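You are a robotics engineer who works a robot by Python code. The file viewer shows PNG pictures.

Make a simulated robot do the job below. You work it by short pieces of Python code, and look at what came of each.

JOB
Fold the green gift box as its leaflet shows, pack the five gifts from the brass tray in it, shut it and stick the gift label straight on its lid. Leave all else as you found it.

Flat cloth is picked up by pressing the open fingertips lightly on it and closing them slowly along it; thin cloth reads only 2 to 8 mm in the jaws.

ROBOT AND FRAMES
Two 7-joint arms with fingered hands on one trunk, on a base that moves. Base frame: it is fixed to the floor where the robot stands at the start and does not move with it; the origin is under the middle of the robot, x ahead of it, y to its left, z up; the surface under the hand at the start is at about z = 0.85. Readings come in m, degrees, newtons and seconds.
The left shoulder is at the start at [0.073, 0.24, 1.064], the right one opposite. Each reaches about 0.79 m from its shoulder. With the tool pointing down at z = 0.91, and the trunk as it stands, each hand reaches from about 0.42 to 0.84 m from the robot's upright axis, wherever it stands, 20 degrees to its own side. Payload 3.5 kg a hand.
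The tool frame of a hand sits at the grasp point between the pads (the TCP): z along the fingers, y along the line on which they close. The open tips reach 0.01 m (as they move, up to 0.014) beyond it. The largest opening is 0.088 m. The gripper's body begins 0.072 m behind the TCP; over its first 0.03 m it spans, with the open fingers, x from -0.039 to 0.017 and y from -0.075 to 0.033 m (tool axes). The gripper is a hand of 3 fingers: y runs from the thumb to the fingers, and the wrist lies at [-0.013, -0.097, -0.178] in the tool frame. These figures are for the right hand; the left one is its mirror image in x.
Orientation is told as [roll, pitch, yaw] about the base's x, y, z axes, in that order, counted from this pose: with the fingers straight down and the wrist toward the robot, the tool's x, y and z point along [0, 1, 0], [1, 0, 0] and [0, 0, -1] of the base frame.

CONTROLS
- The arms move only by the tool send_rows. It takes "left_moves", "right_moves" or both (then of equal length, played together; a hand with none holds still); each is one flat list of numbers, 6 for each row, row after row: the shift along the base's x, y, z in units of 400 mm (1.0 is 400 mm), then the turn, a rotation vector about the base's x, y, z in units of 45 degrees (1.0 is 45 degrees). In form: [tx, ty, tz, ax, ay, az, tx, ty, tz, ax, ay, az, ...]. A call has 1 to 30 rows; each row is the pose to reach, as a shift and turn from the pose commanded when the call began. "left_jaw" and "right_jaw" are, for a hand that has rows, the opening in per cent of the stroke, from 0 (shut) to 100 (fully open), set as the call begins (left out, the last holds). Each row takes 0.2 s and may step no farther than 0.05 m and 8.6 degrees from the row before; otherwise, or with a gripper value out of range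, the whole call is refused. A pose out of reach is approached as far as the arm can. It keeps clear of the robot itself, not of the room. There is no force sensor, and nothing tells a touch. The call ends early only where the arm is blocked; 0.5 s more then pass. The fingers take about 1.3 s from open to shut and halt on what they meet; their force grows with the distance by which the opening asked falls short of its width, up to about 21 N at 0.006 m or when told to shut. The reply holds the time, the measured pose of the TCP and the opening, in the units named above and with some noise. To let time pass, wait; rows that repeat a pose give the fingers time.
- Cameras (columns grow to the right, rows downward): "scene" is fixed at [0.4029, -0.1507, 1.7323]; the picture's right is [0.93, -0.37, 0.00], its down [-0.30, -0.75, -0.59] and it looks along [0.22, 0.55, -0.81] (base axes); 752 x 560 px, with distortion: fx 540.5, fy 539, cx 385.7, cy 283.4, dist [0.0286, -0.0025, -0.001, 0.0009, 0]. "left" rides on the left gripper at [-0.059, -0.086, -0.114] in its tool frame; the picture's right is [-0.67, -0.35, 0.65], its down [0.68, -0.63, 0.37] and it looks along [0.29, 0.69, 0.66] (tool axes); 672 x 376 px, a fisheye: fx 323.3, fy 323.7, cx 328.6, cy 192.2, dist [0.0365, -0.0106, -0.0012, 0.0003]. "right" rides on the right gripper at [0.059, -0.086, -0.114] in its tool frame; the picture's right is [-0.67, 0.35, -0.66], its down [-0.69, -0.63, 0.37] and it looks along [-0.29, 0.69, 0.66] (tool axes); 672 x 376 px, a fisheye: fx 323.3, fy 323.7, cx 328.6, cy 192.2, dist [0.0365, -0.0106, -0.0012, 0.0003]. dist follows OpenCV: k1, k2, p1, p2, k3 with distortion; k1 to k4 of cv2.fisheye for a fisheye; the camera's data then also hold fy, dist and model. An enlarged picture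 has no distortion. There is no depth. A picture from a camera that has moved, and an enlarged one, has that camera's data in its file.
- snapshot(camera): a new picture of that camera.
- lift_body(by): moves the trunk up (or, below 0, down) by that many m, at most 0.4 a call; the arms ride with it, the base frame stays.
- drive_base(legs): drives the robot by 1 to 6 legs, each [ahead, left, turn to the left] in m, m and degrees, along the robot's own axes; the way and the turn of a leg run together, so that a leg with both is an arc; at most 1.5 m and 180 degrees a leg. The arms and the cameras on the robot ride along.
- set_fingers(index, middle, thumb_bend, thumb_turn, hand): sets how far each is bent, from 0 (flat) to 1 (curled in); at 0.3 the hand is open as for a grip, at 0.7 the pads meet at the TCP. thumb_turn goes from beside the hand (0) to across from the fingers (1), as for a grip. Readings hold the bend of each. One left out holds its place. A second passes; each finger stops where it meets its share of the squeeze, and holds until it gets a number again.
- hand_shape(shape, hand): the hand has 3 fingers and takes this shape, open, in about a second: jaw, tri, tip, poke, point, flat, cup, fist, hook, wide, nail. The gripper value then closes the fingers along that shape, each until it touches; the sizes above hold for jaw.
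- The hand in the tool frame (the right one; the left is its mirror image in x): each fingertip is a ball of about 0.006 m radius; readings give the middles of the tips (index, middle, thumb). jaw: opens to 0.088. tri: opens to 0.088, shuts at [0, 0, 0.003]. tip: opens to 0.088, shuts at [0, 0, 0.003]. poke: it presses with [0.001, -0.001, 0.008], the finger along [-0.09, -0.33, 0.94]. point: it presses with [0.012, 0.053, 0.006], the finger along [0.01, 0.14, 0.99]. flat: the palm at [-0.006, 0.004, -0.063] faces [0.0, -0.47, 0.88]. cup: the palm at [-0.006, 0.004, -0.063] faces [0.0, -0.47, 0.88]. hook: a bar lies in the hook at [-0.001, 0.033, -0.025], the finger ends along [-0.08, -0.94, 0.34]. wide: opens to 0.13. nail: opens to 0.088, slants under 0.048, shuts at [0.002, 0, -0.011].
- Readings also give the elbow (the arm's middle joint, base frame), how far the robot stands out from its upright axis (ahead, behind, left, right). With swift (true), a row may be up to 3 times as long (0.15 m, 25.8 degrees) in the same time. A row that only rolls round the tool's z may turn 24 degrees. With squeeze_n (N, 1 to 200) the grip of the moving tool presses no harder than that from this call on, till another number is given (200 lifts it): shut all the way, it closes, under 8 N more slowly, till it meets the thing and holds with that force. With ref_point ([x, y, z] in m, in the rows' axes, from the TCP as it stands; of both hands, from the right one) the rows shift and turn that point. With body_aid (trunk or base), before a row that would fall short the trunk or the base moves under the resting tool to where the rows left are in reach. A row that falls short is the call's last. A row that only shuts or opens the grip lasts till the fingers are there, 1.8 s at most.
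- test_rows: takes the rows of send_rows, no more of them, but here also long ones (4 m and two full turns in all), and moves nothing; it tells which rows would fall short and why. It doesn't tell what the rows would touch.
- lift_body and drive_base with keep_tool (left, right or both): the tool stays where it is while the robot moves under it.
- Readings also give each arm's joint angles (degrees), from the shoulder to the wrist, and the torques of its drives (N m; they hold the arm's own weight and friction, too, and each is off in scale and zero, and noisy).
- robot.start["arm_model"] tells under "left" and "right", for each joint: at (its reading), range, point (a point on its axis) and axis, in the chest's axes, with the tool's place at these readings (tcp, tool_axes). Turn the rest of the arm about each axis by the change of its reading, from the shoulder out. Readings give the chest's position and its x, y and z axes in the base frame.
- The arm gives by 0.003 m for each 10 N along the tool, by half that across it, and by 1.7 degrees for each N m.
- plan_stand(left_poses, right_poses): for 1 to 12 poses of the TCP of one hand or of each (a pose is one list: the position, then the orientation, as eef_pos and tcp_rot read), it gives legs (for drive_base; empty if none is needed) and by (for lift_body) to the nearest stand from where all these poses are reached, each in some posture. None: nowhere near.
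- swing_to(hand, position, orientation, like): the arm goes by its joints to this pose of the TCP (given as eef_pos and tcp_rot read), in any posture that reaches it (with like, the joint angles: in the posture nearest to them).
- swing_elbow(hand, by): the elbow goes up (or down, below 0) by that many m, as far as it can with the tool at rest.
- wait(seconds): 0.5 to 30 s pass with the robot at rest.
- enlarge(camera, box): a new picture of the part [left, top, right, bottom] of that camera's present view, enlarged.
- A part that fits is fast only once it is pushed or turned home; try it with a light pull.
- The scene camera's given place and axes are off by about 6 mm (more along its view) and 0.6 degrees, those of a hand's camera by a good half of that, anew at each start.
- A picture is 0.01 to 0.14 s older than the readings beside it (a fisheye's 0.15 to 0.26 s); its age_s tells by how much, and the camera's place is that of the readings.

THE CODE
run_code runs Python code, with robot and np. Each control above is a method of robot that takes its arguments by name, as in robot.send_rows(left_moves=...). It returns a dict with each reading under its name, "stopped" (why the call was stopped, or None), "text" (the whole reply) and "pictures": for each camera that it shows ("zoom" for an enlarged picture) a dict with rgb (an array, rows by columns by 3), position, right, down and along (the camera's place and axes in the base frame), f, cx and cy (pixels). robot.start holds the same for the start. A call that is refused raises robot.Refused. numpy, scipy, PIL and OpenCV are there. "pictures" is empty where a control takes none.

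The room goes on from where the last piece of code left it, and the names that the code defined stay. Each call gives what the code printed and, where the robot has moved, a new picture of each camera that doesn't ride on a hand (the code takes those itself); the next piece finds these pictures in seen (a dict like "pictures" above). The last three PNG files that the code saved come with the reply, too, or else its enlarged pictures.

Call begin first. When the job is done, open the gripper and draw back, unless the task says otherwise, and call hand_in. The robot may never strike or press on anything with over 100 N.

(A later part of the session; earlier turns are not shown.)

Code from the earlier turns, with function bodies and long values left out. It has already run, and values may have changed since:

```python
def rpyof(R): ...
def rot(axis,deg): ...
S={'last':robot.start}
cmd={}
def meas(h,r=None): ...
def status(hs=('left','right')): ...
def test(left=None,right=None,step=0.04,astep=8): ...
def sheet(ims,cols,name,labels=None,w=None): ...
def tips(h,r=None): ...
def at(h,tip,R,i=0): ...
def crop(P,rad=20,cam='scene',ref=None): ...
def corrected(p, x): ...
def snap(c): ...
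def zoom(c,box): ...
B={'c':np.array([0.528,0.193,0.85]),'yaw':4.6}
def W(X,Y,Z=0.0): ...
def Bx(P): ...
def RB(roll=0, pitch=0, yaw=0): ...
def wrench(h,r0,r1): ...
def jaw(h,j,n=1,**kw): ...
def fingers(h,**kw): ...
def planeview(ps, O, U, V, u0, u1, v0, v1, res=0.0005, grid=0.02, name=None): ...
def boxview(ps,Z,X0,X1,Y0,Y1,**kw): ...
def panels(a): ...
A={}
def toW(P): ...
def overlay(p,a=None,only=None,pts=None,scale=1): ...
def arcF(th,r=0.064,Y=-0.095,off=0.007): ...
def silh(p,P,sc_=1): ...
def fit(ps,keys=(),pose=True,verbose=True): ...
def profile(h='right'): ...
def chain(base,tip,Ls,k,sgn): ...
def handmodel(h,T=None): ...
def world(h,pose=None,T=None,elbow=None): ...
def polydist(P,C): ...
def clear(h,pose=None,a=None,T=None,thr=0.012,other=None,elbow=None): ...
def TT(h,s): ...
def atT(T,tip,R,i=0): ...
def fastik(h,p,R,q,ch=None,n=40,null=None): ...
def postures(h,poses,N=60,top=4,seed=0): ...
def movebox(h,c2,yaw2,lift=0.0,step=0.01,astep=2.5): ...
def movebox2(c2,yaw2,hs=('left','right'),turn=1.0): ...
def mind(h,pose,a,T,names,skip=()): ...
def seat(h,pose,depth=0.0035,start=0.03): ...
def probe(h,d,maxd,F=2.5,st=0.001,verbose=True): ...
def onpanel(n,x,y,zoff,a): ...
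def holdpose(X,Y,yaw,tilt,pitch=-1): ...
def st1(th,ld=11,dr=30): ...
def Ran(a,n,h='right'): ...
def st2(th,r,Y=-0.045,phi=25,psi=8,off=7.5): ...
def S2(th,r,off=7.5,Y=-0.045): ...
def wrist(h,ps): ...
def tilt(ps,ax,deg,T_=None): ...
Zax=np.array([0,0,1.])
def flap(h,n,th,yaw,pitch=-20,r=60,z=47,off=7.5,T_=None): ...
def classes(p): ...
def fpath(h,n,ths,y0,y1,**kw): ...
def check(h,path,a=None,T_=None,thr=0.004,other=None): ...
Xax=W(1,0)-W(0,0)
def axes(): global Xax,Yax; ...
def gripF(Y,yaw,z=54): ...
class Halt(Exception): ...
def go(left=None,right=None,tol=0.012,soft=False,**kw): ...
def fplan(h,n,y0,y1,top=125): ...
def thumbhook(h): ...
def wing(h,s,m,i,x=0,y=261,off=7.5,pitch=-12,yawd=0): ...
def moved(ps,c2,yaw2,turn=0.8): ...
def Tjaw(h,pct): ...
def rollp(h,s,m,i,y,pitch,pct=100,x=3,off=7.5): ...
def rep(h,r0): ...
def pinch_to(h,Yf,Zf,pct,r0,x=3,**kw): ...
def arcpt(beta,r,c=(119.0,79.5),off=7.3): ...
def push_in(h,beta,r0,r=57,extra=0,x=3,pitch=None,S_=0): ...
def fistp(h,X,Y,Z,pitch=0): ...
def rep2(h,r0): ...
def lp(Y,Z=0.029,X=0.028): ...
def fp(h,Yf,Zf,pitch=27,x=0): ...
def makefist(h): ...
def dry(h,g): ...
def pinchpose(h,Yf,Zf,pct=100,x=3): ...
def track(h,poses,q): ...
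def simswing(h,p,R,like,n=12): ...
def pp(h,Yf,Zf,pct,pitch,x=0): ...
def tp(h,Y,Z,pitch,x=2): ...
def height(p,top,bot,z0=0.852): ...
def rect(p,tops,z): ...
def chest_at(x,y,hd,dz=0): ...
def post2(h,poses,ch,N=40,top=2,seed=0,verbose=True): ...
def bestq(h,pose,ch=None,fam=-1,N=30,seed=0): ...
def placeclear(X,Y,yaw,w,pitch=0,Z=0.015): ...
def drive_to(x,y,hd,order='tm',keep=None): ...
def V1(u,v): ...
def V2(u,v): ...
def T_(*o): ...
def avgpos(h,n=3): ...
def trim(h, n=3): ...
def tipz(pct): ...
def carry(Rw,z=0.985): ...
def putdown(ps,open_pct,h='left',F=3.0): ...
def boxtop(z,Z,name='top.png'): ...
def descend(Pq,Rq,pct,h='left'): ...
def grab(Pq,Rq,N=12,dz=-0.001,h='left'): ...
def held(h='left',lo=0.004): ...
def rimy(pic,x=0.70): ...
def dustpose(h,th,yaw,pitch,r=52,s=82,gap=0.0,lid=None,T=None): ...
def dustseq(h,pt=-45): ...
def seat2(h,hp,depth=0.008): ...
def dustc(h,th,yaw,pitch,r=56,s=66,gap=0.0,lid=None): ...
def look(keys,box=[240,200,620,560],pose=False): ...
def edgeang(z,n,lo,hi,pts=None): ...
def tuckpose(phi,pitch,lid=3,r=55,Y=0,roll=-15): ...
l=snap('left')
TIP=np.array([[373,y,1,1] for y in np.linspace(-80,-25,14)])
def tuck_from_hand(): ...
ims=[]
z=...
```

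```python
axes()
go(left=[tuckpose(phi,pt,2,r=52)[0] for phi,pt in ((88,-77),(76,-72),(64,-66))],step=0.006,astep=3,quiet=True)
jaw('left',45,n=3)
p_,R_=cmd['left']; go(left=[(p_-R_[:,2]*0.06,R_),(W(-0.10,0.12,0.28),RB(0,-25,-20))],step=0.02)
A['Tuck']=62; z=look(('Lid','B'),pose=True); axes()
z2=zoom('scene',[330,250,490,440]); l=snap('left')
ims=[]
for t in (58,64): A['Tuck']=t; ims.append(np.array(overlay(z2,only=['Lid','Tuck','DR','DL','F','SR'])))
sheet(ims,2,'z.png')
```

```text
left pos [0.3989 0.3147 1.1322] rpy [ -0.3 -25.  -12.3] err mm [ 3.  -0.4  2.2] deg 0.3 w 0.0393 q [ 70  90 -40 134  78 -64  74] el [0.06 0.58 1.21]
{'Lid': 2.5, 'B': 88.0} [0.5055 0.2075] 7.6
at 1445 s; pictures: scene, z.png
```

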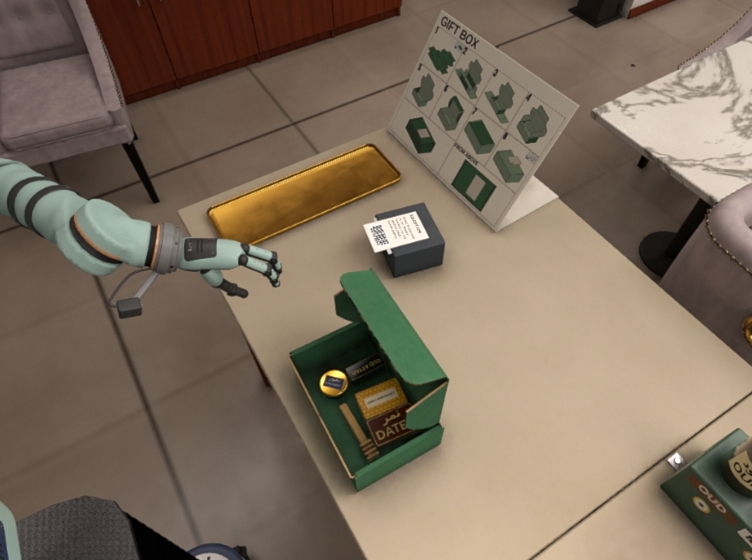

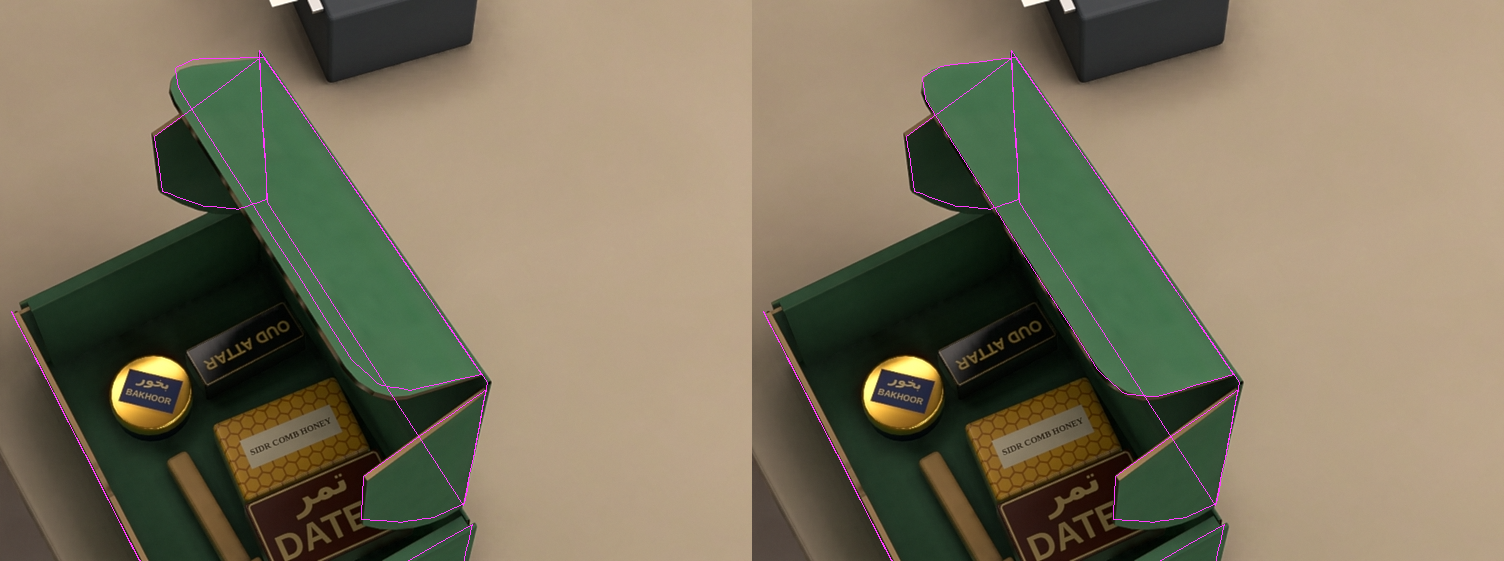

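```python
A['Tuck']=65
def hookpose(lid,s,pitch,pct=100,roll=-12,Y=0,gap=0,tuck=None):
    a=dict(A); a['Lid']=lid
    if tuck: a['Tuck']=tuck
    Tj=Tjaw('left',pct); Rr=RB(0,pitch,0)@rot([0,1,0],roll); P=onpanel('Lid',153+s,Y,-(7.6+gap),a)
    return (P-Rr@((Tj[0]+Tj[1])/2),Rr),a
def wedge(lid,phi,r=36,s=110,roll=-12,Y=0,offf=8.0):
    a=dict(A); a.update(Lid=lid,Tuck=phi); Pf=onpanel('Lid',153+s,Y,-offf,a); Pt=onpanel('Tuck',305+r,Y,-7.4,a)
    d=Pf-Pt; D=np.linalg.norm(d); pct=(D/2-0.006)/0.044*100; pitch=-np.degrees(np.arcsin(d[2]/D)); Rr=RB(0,pitch,0)@rot([0,1,0],roll)
    return ((Pf+Pt)/2-Rr@np.array([0,0,0.003]),Rr),a,pct,pitch
HK=[(2.5,133,8),(15,131,5),(28,128,0),(40,124,-5),(50,120,-10)]
for lid,s_,pt in HK:
    ps_,a=hookpose(lid,s_,pt); print(lid,np.round(Bx(ps_[0])*1000),clear('left',ps_,a,Tjaw('left',100),thr=0.012))
for lid,phi in ((52,70),(52,85),(55,100),(66,100),(74,100)):
    ps_,a,pct,pt=wedge(lid,phi); tip=Bx(onpanel('Tuck',373,0,-1.4,a))*1000; print(lid,phi,'pct %.0f pitch %.0f'%(pct,pt),np.round(Bx(ps_[0])*1000),'tip',np.round(tip),clear('left',ps_,a,Tjaw('left',pct),thr=0.008))
fs=(W(-0.098,-0.06,0.035),RB(0,0,70)); print('front',clear('right',fs,None,Tjaw('right',0),thr=0.02))
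a=dict(A); a['Lid']=50
bs=holdpose(0.095,-0.02,90,-8,pitch=0); bs=(bs[0]+[0,0,0.052],bs[1]); print('back',np.round(Bx(bs[0]+Tjaw('right',100)@bs[1].T)*1000).tolist(),clear('right',bs,a,Tjaw('right',100),thr=0.02,other=world('left',hookpose(50,120,-10)[0],Tjaw('left',100))))
Ls=[hookpose(*HK[0])[0],hookpose(*HK[3])[0],wedge(55,100)[0],wedge(74,100)[0]]
for st in ((0.03,0.14,12),(0.0,0.12,12),(0.02,0.12,20)):
    ch=chest_at(*st); print(st)
    o=[x for x in post2('left',Ls,ch,N=20,verbose=False) if x[1][0][5]<0]
    if o: print('  L margin %d'%o[0][0],[np.round(q).astype(int).tolist() for q in (o[0][1][0],o[0][1][-1])])
    print('  R',bestq('right',fs,ch,N=14),bestq('right',bs,ch,N=14))
```

```text
2.5 [ 38.  -1. 219.] Lid/mid3:0 Lid/idx3:1 Tuck/mid2:3 Lid/mid2:3 Tuck/idx2:3 Lid/idx2:3 Tuck/idx3:4 Tuck/mid3:5 Tuck/mid1:9 Lid/mid1:9 Tuck/th1:10 Tuck/idx1:12 Lid/idx1:12 Tuck/th2:12
15 [  9.  -1. 213.] Lid/mid3:0 Lid/idx3:1 Lid/mid2:5 Tuck/mid2:6 Lid/idx2:6 Tuck/idx2:6 Tuck/idx3:7 Tuck/mid3:8 Tuck/th2:9 Lid/mid1:11 Tuck/mid1:11
28 [-19.  -1. 198.] Lid/mid3:0 Lid/idx3:1 Lid/mid2:7 Tuck/th3:8 Lid/idx2:8 Tuck/th2:8 Tuck/mid2:9 Tuck/idx2:10 Tuck/idx3:11 Tuck/mid3:12
40 [-40.  -1. 177.] Lid/mid3:0 Lid/idx3:1 Tuck/th3:4 Lid/mid2:8 Tuck/th2:9 Lid/idx2:10
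50 [-53.  -1. 157.] Lid/mid3:0 Lid/idx3:1 Tuck/th3:2 Lid/mid2:9 Lid/idx2:11 Tuck/th2:11
52 70 pct 69 pitch 7 [-34.   1. 160.] tip [-95.  -0. 141.] Lid/mid3:-3 Lid/idx3:0 Tuck/th3:0
52 85 pct 64 pitch 1 [-32.   1. 156.] tip [-85.   0. 127.] Lid/mid3:-2 Lid/idx3:0 Tuck/th3:0
55 100 pct 57 pitch -9 [-34.   1. 147.] tip [-73.   0. 107.] Lid/mid3:-2 Lid/idx3:0 Tuck/th3:0
66 100 pct 57 pitch -20 [-45.   1. 123.] tip [-76.  -0.  78.] Lid/mid3:-2 Lid/idx3:0 Tuck/th3:0
74 100 pct 57 pitch -28 [-50.   1. 106.] tip [-75.   0.  56.] Lid/mid3:-2 Lid/idx3:0 Tuck/th3:0
front F/mid2:-8 F/mid1:-6 F/mid3:-5 F/idx1:4 F/idx2:4 F/idx3:8 F/th3:12 F/th1:15 F/th2:16 F/palm:19
back [[90.0, 30.0, 60.0], [103.0, 30.0, 58.0], [95.0, -70.0, 62.0]] B/idx3:3 B/idx2:3 Lid/idx2:3 Lid/idx3:3 B/th3:8 Lid/th3:8 B/th2:9 Lid/th2:9 Lid/idx1:14 B/idx1:15 B/mid3:16 B/mid2:17 Lid/mid2:18 Lid/mid3:18
(0.03, 0.14, 12)
  L margin 6 [[108, 40, -77, 94, 104, -84, 106], [98, 34, -100, 131, 50, -114, 165]]
  R (10, array([ 90,  65, -99, 130,  65, -38,  46])) (11, array([ 111,   29, -136,   57, -151,  -62,  -70]))
(0.0, 0.12, 12)
  L margin 12 [[107, 40, -78, 87, 105, -82, 98], [94, 39, -96, 127, 43, -104, 155]]
  R (18, array([  93,   60, -100,  122,   71,  -34,   39])) (11, array([ 105,   20, -136,   35, -147,  -76,  -62]))
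(0.02, 0.12, 20)
  L margin 15 [[110, 31, -79, 83, 106, -80, 95], [98, 31, -98, 125, 43, -100, 154]]
  R (6, array([ 85,  72, -96, 134,  61, -41,  52])) (10, array([ 90,  48, -90,  66, 154, -64, -39]))
at 1445 s; pictures: none, as the robot has not moved
```

```python
YB=-25
def hookpose(lid,s,pitch,pct=100,Y=-20,gap=0,tuck=None,yaw=YB):
    a=dict(A); a['Lid']=lid
    if tuck: a['Tuck']=tuck
    Tj=Tjaw('left',pct); Rr=RB(0,pitch,0)@rot([0,0,1],-yaw); P=onpanel('Lid',153+s,Y,-(7.6+gap),a); nrm=(P-onpanel('Lid',153+s,Y,0,a)); nrm/=np.linalg.norm(nrm)
    k=np.argmin((Tj[:2]@Rr.T)@nrm)
    return (P-Rr@Tj[k],Rr),a
def wedge(lid,phi,r=36,s=110,Y=0,offf=7.6,yaw=YB):
    a=dict(A); a.update(Lid=lid,Tuck=phi); Pf=onpanel('Lid',153+s,Y,-offf,a); Pt=onpanel('Tuck',305+r,Y,-7.4,a)
    d=Pf-Pt; D=np.linalg.norm(d); pitch=-np.degrees(np.arcsin(d[2]/D)); Rr=RB(0,pitch,0)@rot([0,0,1],-yaw)
    c,s_=np.cos(np.radians(yaw)),abs(np.sin(np.radians(yaw))); pct=(((D+0.0046*s_)/c)/2-0.006)/0.044*100
    return (Pt-Rr@Tjaw('left',pct)[2],Rr),a,pct,pitch
for lid,s_,pt in HK:
    ps_,a=hookpose(lid,s_,pt); print(lid,np.round(Bx(ps_[0])*1000),np.round(rpyof(ps_[1])),clear('left',ps_,a,Tjaw('left',100),thr=0.008))
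for lid,phi in ((52,70),(52,85),(55,100),(66,100),(74,100)):
    ps_,a,pct,pt=wedge(lid,phi); print(lid,phi,'pct %.0f pitch %.0f'%(pct,pt),np.round(Bx(ps_[0])*1000),clear('left',ps_,a,Tjaw('left',pct),thr=0.008))
a=dict(A); a['Lid']=50
bs=holdpose(0.0915,-0.025,90,0,pitch=0); bs=(bs[0]+[0,0,0.052],bs[1]); print('back',np.round(Bx(bs[0]+Tjaw('right',100)@bs[1].T)*1000).tolist(),clear('right',bs,a,Tjaw('right',100),thr=0.02,other=world('left',hookpose(50,120,-10)[0],Tjaw('left',100))))
fs=(W(-0.110,-0.045,0.04),RB(0,0,75)); print('front',clear('right',fs,None,Tjaw('right',0),thr=0.02))
Ls=[hookpose(*HK[0])[0],hookpose(*HK[3])[0],wedge(55,100)[0],wedge(74,100)[0]]
for st in ((0.03,0.14,12),(0.0,0.13,12),(0.02,0.15,7.6)):
    ch=chest_at(*st); print(st)
    o=[x for x in post2('left',Ls,ch,N=20,verbose=False) if x[1][0][5]<0]
    if o: print('  L margin %d'%o[0][0],[np.round(q).astype(int).tolist() for q in (o[0][1][0],o[0][1][-1])])
    print('  R',bestq('right',fs,ch,N=14),bestq('right',bs,ch,N=14))
```

```text
2.5 [ 45.   5. 218.] [ -3.   7. -18.] Lid/idx3:1 Tuck/th2:2 Tuck/idx2:2 Lid/idx2:2 Tuck/th1:3 Tuck/idx3:4 Lid/mid3:6
15 [ 16.   5. 212.] [ -2.   5. -18.] Tuck/th2:0 Lid/idx3:1 Tuck/th3:2 Lid/idx2:5 Tuck/idx2:6 Lid/mid3:6 Tuck/idx3:7
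28 [-12.   5. 197.] [  0.   0. -17.] Tuck/th3:-3 Tuck/th2:-1 Lid/idx3:1 Lid/mid3:6 Lid/idx2:7
40 [-33.   5. 178.] [  2.  -5. -18.] Tuck/th3:-6 Lid/idx3:1 Tuck/th2:4 Lid/mid3:5
50 [-47.   5. 157.] [  4.  -9. -18.] Tuck/th3:-5 Lid/idx3:1 Lid/mid3:5 Tuck/th2:8
52 70 pct 80 pitch 8 [-33. -17. 160.] Lid/idx3:-1 Tuck/th3:0 Lid/mid3:2
52 85 pct 74 pitch 1 [-32. -16. 156.] Lid/idx3:-1 Tuck/th3:0 Lid/mid3:3
55 100 pct 66 pitch -9 [-33. -15. 147.] Lid/idx3:-1 Tuck/th3:0 Lid/mid3:3
66 100 pct 66 pitch -20 [-44. -15. 124.] Lid/idx3:-1 Tuck/th3:0 Lid/mid3:3
74 100 pct 66 pitch -28 [-50. -15. 106.] Lid/idx3:-1 Tuck/th3:0 Lid/mid3:3
back [[87.0, 25.0, 60.0], [100.0, 25.0, 60.0], [91.0, -75.0, 62.0]] B/idx2:-2 B/idx3:-2 Lid/idx2:-2 Lid/idx3:-2 B/th3:2 Lid/th3:2 B/th2:3 Lid/th2:3 Lid/idx1:8 B/idx1:11 B/mid2:12 B/mid3:12 Lid/mid2:12 Lid/mid3:12 Lid/th1:17 Lid/mid1:19 B/mid1:19
front F/mid1:2 F/mid2:3 F/mid3:8 F/idx1:18 F/idx2:18
(0.03, 0.14, 12)
  L margin 11 [[114, 41, -87, 90, 111, -71, 67], [108, 31, -105, 128, 49, -99, 139]]
  R (10, array([  92,   62, -100,  130,   67,  -36,   42])) (41, array([ 72,  36, -51,  70, 118, -82, -23]))
(0.0, 0.13, 12)
  L margin 16 [[113, 39, -87, 81, 114, -70, 60], [107, 34, -104, 124, 45, -91, 132]]
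  R (17, array([  95,   60, -102,  123,   75,  -32,   33])) (36, array([ 76,  31, -52,  56, 121, -84, -30]))
(0.02, 0.15, 7.6)
  L margin 11 [[113, 45, -86, 91, 110, -72, 70], [107, 34, -105, 129, 52, -102, 140]]
  R (16, array([  37,   30,  -31,  124,   90, -105,   23])) (34, array([ 77,  29, -54,  59, 122, -83, -30]))
at 1445 s; pictures: none, as the robot has not moved
```

```python
drive_to(-0.005,0.13,12,order='mt')
z=look(('Lid',),pose=True); axes()
fs=(W(-0.1105,-0.045,0.04),RB(0,0,75))
rpath=[(W(-0.14,-0.17,0.13),RB(0,0,65)),(W(-0.135,-0.05,0.05),fs[1])]
ok=check('right',rpath,T_=Tjaw('right',2),thr=0.006,other=world('left'))
HK=[(2.5,133,10),(15,131,9),(28,128,6),(40,124,2),(50,118,0)]
h0,a=hookpose(A['Lid'],133,10,gap=0.008); lpath=[(W(-0.04,0.08,0.32),RB(0,0,-25)),(h0[0]+[0,0,0.09],h0[1]),h0]
ok2=check('left',lpath,T_=Tjaw('left',100),thr=0.002,other=world('right',fs,Tjaw('right',2)))
print(test(right=rpath+[fs])); print(test(left=lpath))
```

```text
base [-0.0049, 0.1262, 11.6] None
{'Lid': 2.5} [0.5055 0.207 ] 7.6
check clear
check [(22, 'Lid/idx3:1 Tuck/idx3:2'), (23, 'Lid/idx3:1 Tuck/th2:2')]
every row is in reach
right fingertips at the last pose, as now bent (base frame): [[0.396, 0.153, 0.887], [0.411, 0.151, 0.888], [0.399, 0.139, 0.888]]
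every row is in reach
left fingertips at the last pose, as now bent (base frame): [[0.571, 0.205, 1.063], [0.575, 0.219, 1.062], [0.523, 0.226, 1.072]]
at 1447 s; pictures: scene, 1546_zoom.png
```

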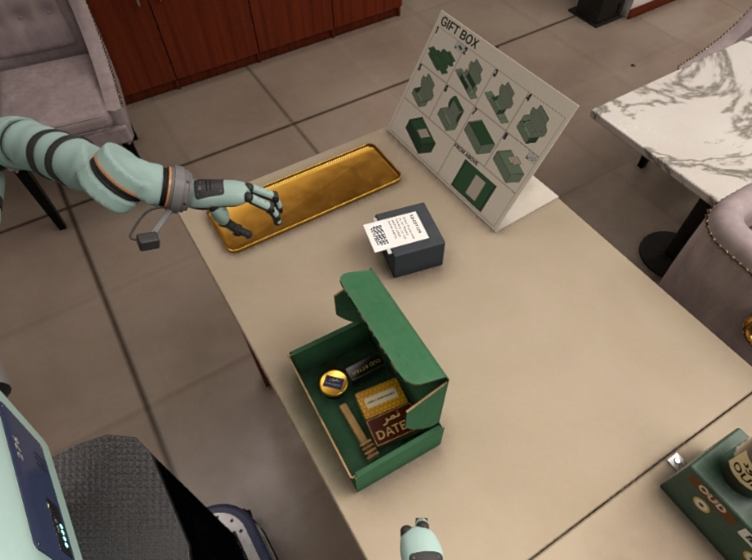

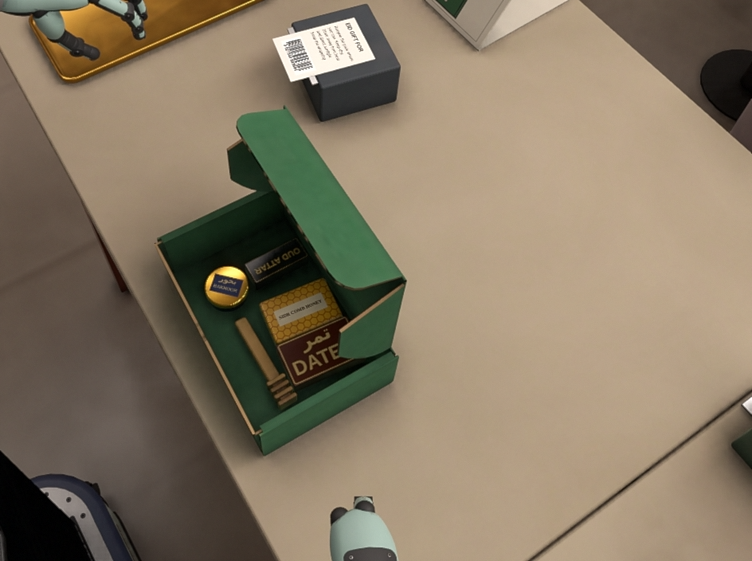

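```python
h0,a=hookpose(A['Lid'],136,12,gap=4,yaw=-15); lpath=[(W(-0.04,0.08,0.32),RB(0,0,-25)),(h0[0]+[0,0,0.08],h0[1]),h0]
ok2=check('left',lpath,T_=Tjaw('left',100),thr=0.002,other=world('right',fs,Tjaw('right',2)))
if ok2:
    go(right=rpath,quiet=True); print(trim('right',2)); go(right=fs,step=0.006)
    go(left=lpath[:2],left_jaw=100,quiet=True); print(trim('left',2)); go(left=h0,step=0.012)
    r0=S['last']
    l=snap('left'); sheet([zoom('scene',[240,200,620,560]),l],2,'z.png')
```

```text
check clear
[-1.1 -3.5  2.3]
right pos [0.4018 0.1489 0.8888] rpy [ 0.   0.  82.5] err mm [-0.1  1.  -1.2] deg 0.0 w 0.0006 q [ 51  50 -48 122  87 -76  24] el [ 0.35 -0.23  1.02]
[ 1.2  2.6 -1.5]
left pos [0.5493 0.2098 1.076 ] rpy [-2.8 11.4 -7.5] err mm [-1.7 -0.6  1.2] deg 0.4 w 0.0877 q [104  32 -68  76 109 -96  78] el [0.3  0.45 1.22]
at 1457 s; pictures: scene, z.png
```

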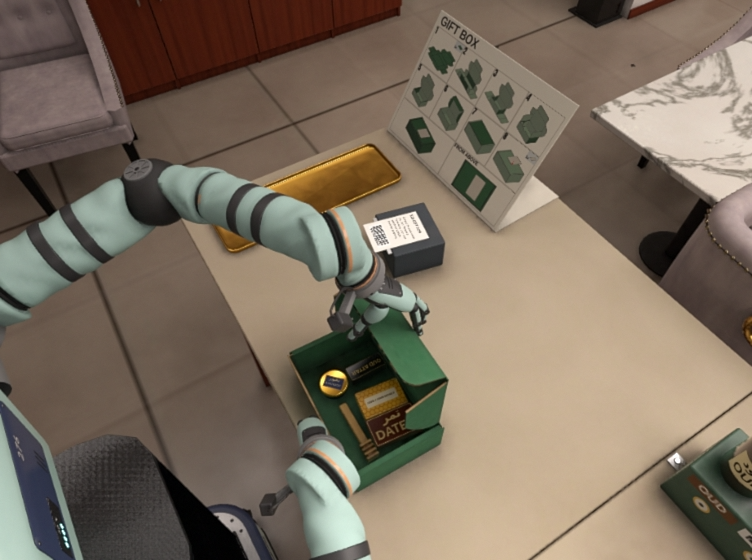

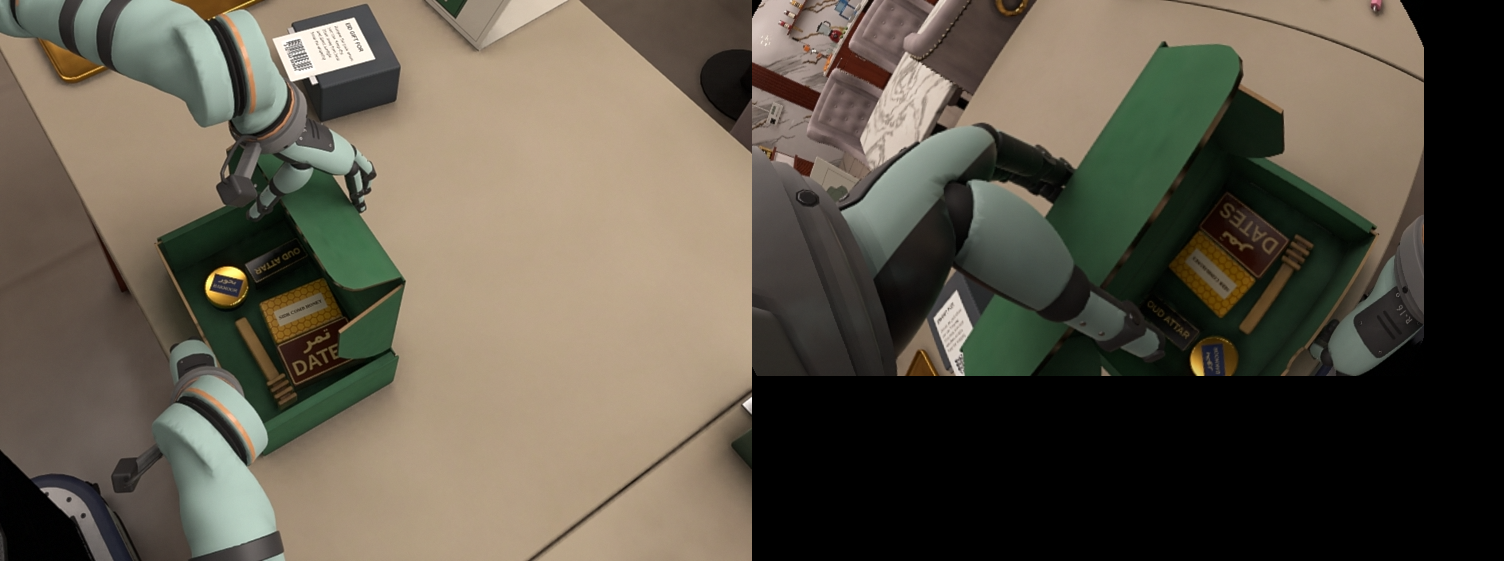

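```python
ims=[]
for lid,s_,pt,yw in ((10,133,11,-16),(18,130,10,-17),(28,127,8,-19),(38,123,5,-21)):
    ps_,a=hookpose(lid,s_,pt,yaw=yw); print(clear('left',ps_,a,Tjaw('left',100),thr=0.0,other=world('right')))
    go(left=ps_,step=0.006,astep=3,quiet=True); print(lid,np.round(wrench('left',r0,S['last']),1),np.round((meas('left')[0]-cmd['left'][0])*1000,1),end=' ')
    A['Lid']=lid; z=look(('Lid',),pose=True); axes()
    if lid in (18,38): ims.append(np.array(overlay(z,only=['Lid','Tuck','DR','F','SR'])))
ims+=[crop(W(0.05,-0.112,0.08),25),snap('left')]
sheet(ims,2,'z.png')
```

```text
10 [0.5 0.1 0. ] [-1.2 -0.1 -0.5] {'Lid': 10.0} [0.5055 0.207 ] 7.0

18 [0.4 0.2 0.7] [-2.6 -1.9  2.2] {'Lid': 17.0} [0.5035 0.2065] 6.8
Tuck/th3:-1
28 [ 1.1 -0.6  8. ] [-0.7 -2.7  3.8] {'Lid': 26.0} [0.4995 0.2065] 6.6
Tuck/th3:-3
38 [-1.2  1.3 11.9] [-1.4 -2.3  3.6] {'Lid': 38.5} [0.5035 0.2065] 3.6
at 1465 s; pictures: scene, z.png
```

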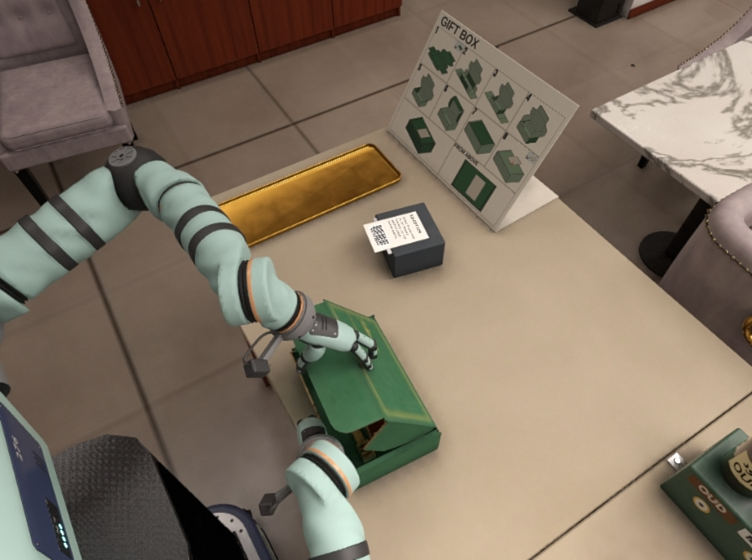

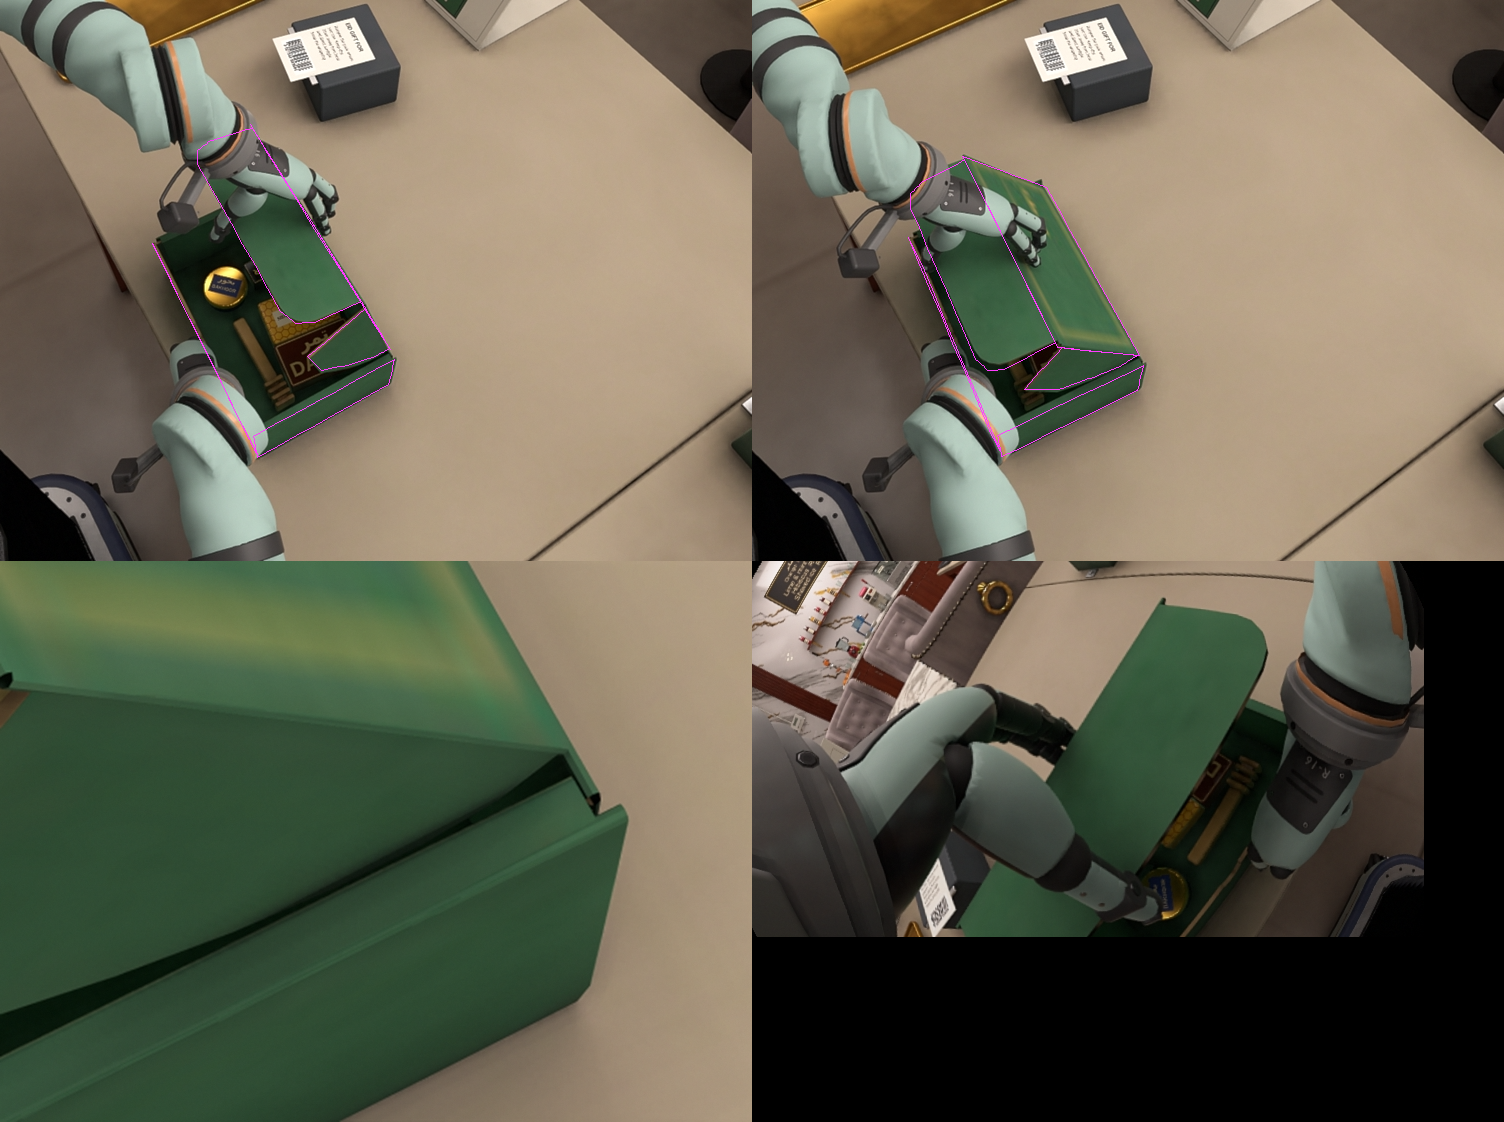

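```python
go(right=[(W(-0.135,-0.06,0.05),cmd['right'][1]),(W(-0.15,-0.24,0.12),RB(0,0,70))],quiet=True)
z=look(('Lid','B'),pose=True); axes()
rr=snap('right')
ims=[np.array(overlay(z,only=['Lid','Tuck','DR','F','SR'])),rr,crop(W(0.04,0.112,0.09),45,'right',rr),crop(W(0.0,0.115,0.09),40)]
sheet(ims,2,'z.png'); status()
```

```text
{'Lid': 36.0, 'B': 90.0} [0.5055 0.2055] 1.5
left pos [0.4674 0.2023 1.0399] rpy [ -1.9   3.7 -14.2] err mm [-1.9 -2.9  3.1] deg 1.0 w 0.0768 q [ 97  41 -68 107  96 -91  91] el [0.29 0.51 1.2 ]
right pos [ 0.3714 -0.0418  0.9676] rpy [-0.1 -0.2 73.7] err mm [ 2.3  0.8 -2.4] deg 0.2 w 0.0002 q [ 14 103 -12 140 116 -47  -4] el [ 0.2  -0.37  1.21]
at 1471 s; pictures: scene, z.png
```

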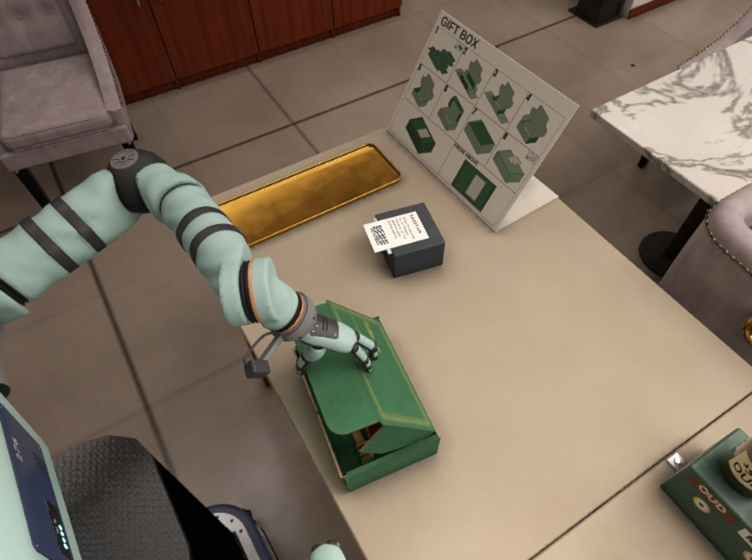

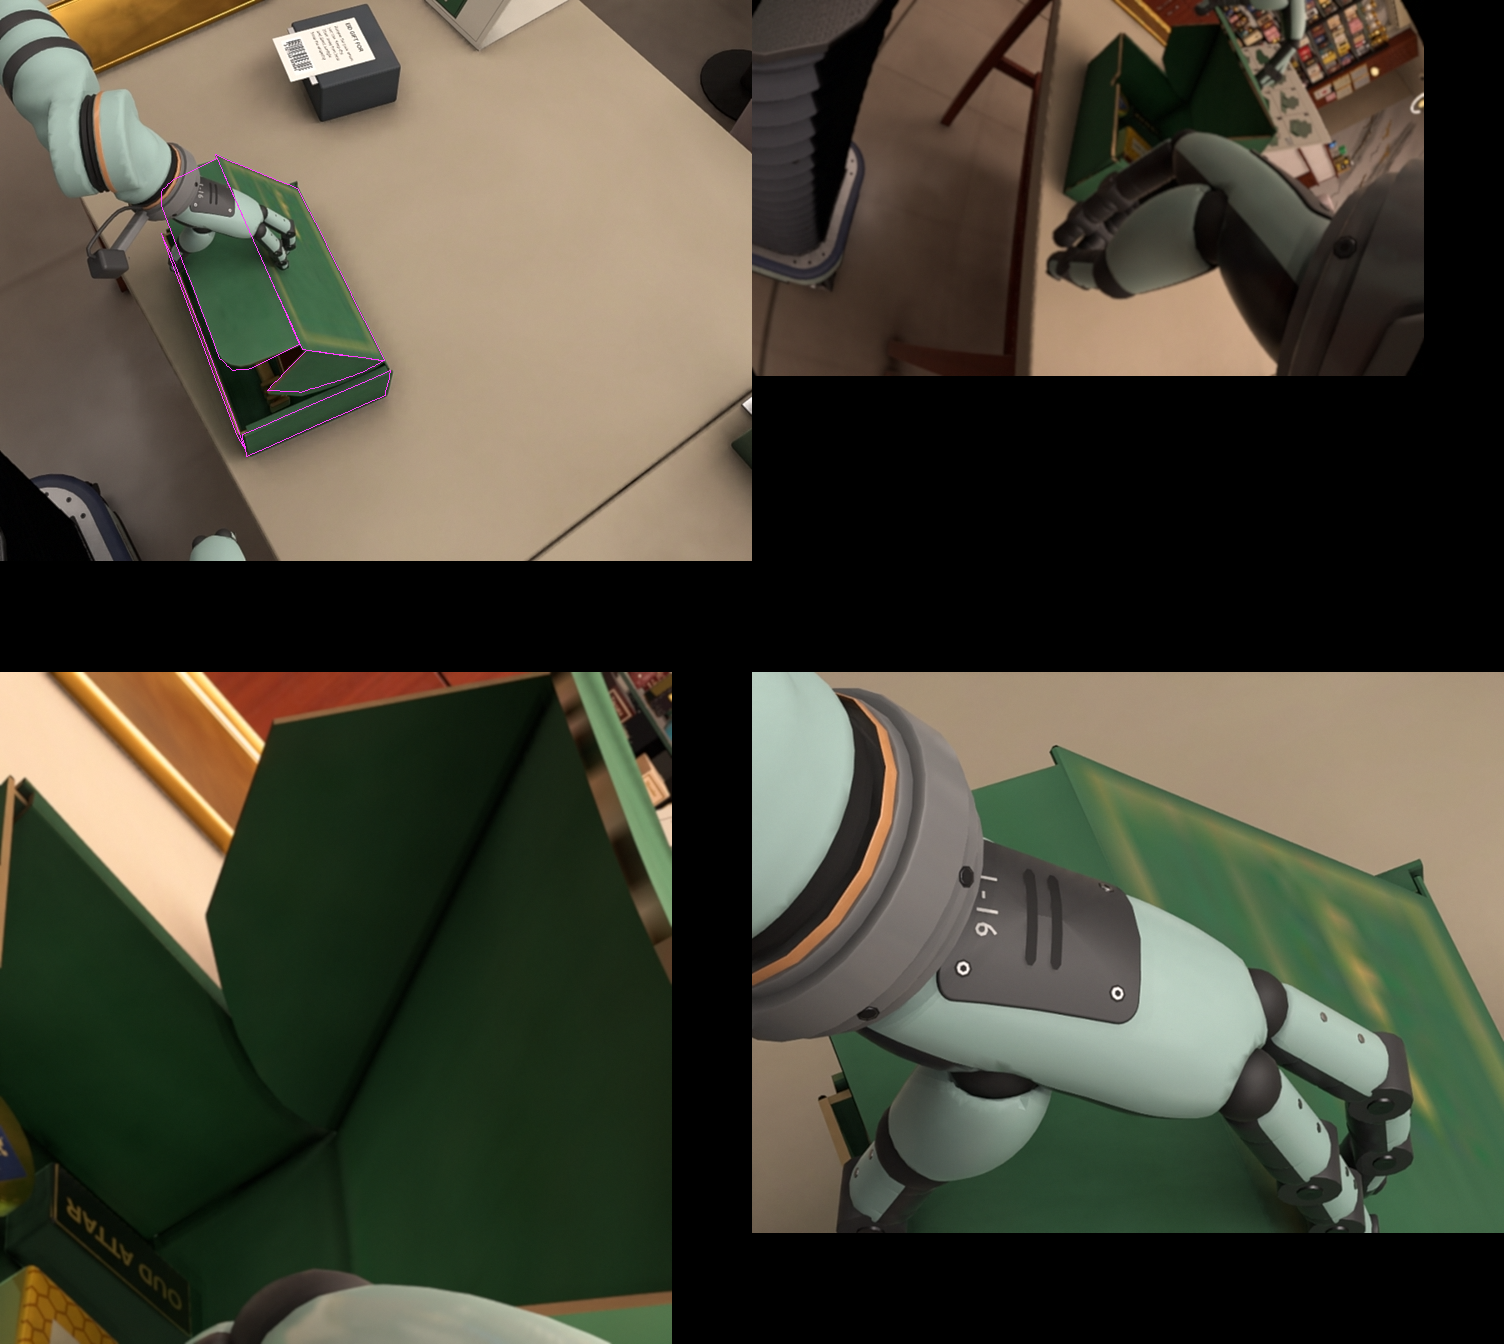

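```python
A.update(B=89,Lid=37.5,Tuck=68)
bs=holdpose(0.093,-0.02,90,0,pitch=0); bs=(bs[0]+[0,0,0.050],bs[1])
rpath=[(W(0.0,-0.27,0.14),RB(0,0,80)),(W(0.125,-0.20,0.12),bs[1]),(bs[0]+Xax*0.03+[0,0,0.01],bs[1]),(bs[0]+Xax*0.008,bs[1])]
ok=check('right',rpath,T_=Tjaw('right',100),thr=0.004,other=world('left',meas('left')))
print(test(right=rpath+[bs]))
print(clear('right',bs,None,Tjaw('right',100),thr=0.02))
```

```text
check clear
every row is in reach
right fingertips at the last pose, as now bent (base frame): [[0.593, 0.196, 0.905], [0.607, 0.197, 0.905], [0.598, 0.182, 0.906]]
Lid/idx2:1 B/idx2:1 B/idx3:1 Lid/idx3:1 DR/cam:2 Lid/cam:2 B/th2:5 B/th3:5 Lid/th2:5 Lid/th3:5 Lid/idx1:7 B/idx1:10 Lid/th1:15 Lid/mid2:15 B/mid2:15 B/mid3:15 Lid/mid3:15 Lid/mid1:20 B/mid1:20
at 1473 s; pictures: scene
```

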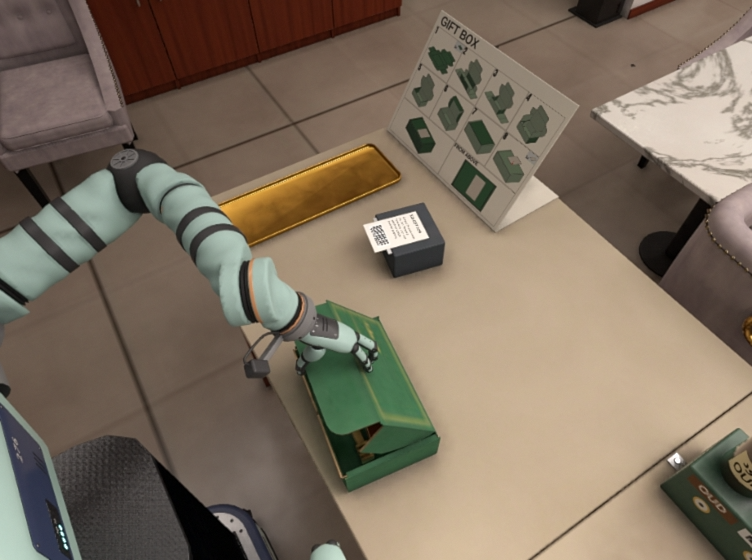

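```python
bs=holdpose(0.092,-0.02,90,-5,pitch=0); bs=(bs[0]+[0,0,0.050],bs[1])
rpath=[(W(0.0,-0.27,0.14),RB(0,0,80)),(W(0.125,-0.20,0.12),bs[1]),(bs[0]+Xax*0.03+[0,0,0.01],bs[1]),(bs[0]+Xax*0.012,bs[1])]
print(clear('right',bs,None,Tjaw('right',100),thr=0.012))
go(right=rpath,right_jaw=100,squeeze_n=200); print(trim('right')); go(right=bs,step=0.004,quiet=True); print(np.round(Bx(tips('right'))*1000,1).tolist())
ims=[]
for lid,s_,pt,yw in ((44,119,6,-18),(51,114,7,-16)):
    ps_,a=hookpose(lid,s_,pt,yaw=yw,Y=-15); print(clear('left',ps_,a,Tjaw('left',100),thr=0.004,other=world('right')))
    go(left=ps_,step=0.005,astep=3,quiet=True); print(lid,np.round((meas('left')[0]-cmd['left'][0])*1000,1),S['last']['left_width'],end=' ')
    A['Lid']=lid; z=look(('Lid',),pose=True); axes()
ims=[np.array(overlay(z,only=['Lid','Tuck','DR','F','SR'])),np.array(overlay(snap('left'),only=['Tuck','F']))]
sheet(ims,2,'z.png'); print(np.round(Bx(tips('left'))*1000,1).tolist())
```

```text
B/idx2:1 B/idx3:1 Lid/idx2:1 Lid/idx3:1 B/th3:5 B/th2:5 Lid/th2:5 Lid/th3:5 Lid/idx1:9 B/idx1:11
right pos [0.6064 0.1884 0.9099] rpy [ 4.7 -0.1 91.6] err mm [-3.6  0.1 -0.6] deg 0.3 w 0.081 q [ 76  28 -45  50 119 -89 -25] el [ 0.4  -0.08  1.08]
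[-3.6 -0.  -0.7]
[[89.7, 29.1, 57.7], [103.5, 30.8, 55.8], [94.8, -68.2, 58.8]]
Lid/idx3:1 Lid/mid3:3
44 [-2.  -2.8  5.2] 0.0764 {'Lid': 41.0} [0.506  0.2085] 1.5
Lid/idx3:1 Lid/mid3:3
51 [-3.8 -3.9  7.6] 0.0774 {'Lid': 53.5} [0.5095 0.2095] 0.3
[[-11.0, -21.2, 166.6], [-6.8, -6.1, 164.6], [-106.0, 9.4, 176.0]]
at 1485 s; pictures: scene, z.png
```

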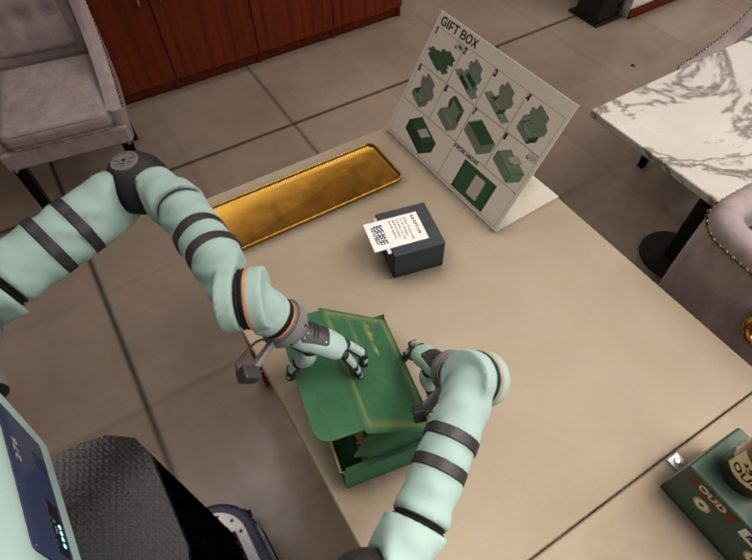

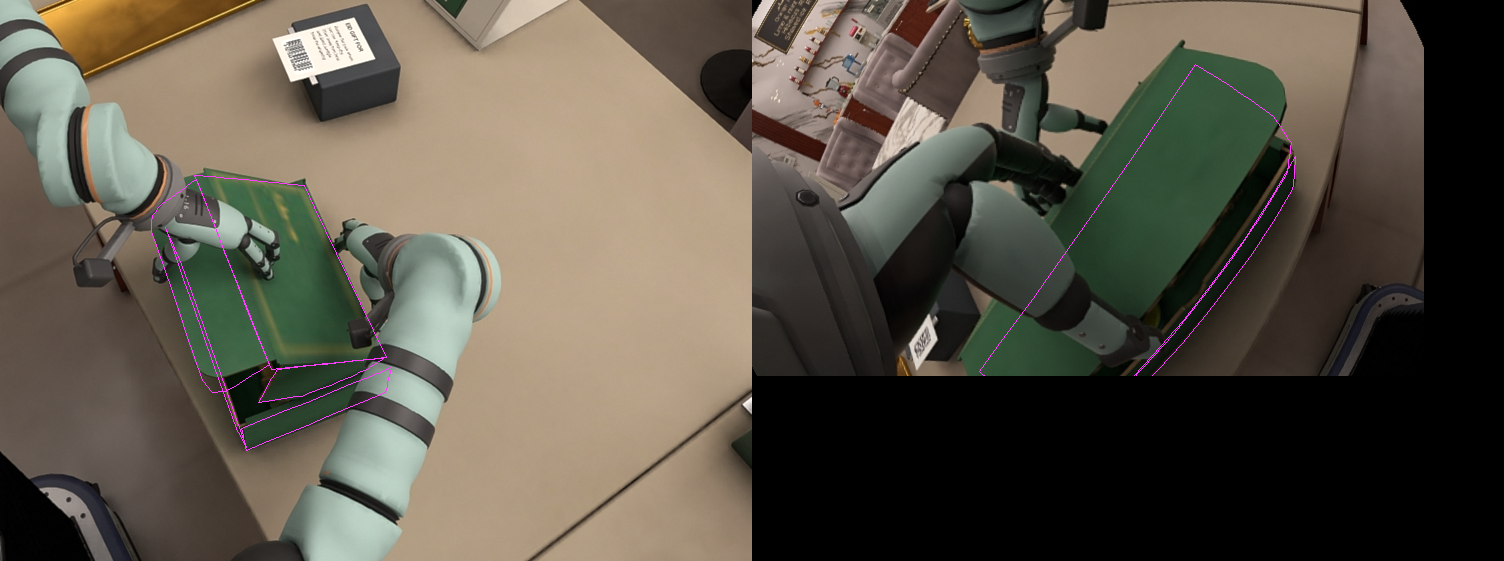

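```python
A['Lid']=48; B['c']=np.array([0.506,0.2075,0.85]); B['yaw']=1.0; axes()
rr=snap('right')
ims=[crop(W(0.02,-0.112,0.08),28),crop(W(0.02,0.112,0.10),28),rr]
r0=S['last']; p_,R_=cmd['left']; nrm=Zax*np.sin(np.radians(47))+Xax*np.cos(np.radians(47))
for k in (3,6,9,12,15):
    go(left=(p_+nrm*k/1000,R_),quiet=True); print(k,np.round(wrench('left',r0,S['last']),1),np.round((meas('left')[0]-cmd['left'][0])*1000,1),S['last']['left_width'],np.round(Bx(tips('left'))[0]*1000,1))
z=look(('Lid',),pose=True)
ims.append(np.array(overlay(z,only=['Lid','Tuck','DR','F','SR'])))
sheet(ims,2,'z.png')
```

```text
3 [-2.1  0.9 -0.4] [-2.9 -3.7  9. ] 0.079 [ -3.8 -17.6 169.2]
6 [-1.2  0.6 -0.5] [-2.9 -5.3  7. ] 0.0775 [ -4.  -20.3 168. ]
9 [ 0.3 -0.3 -3.3] [-3.4 -4.1  7.2] 0.0776 [ -2.7 -18.  170.6]
12 [ 0.9 -0.2 -4.6] [-3.4 -5.5  7.5] 0.0777 [ -0.4 -19.7 172.2]
15 [ 1.  -0.6 -5. ] [-3.4 -4.1  6.2] 0.0777 [  1.6 -18.4 173. ]
{'Lid': 44.0} [0.509  0.2095] -0.1
at 1492 s; pictures: scene, z.png
```

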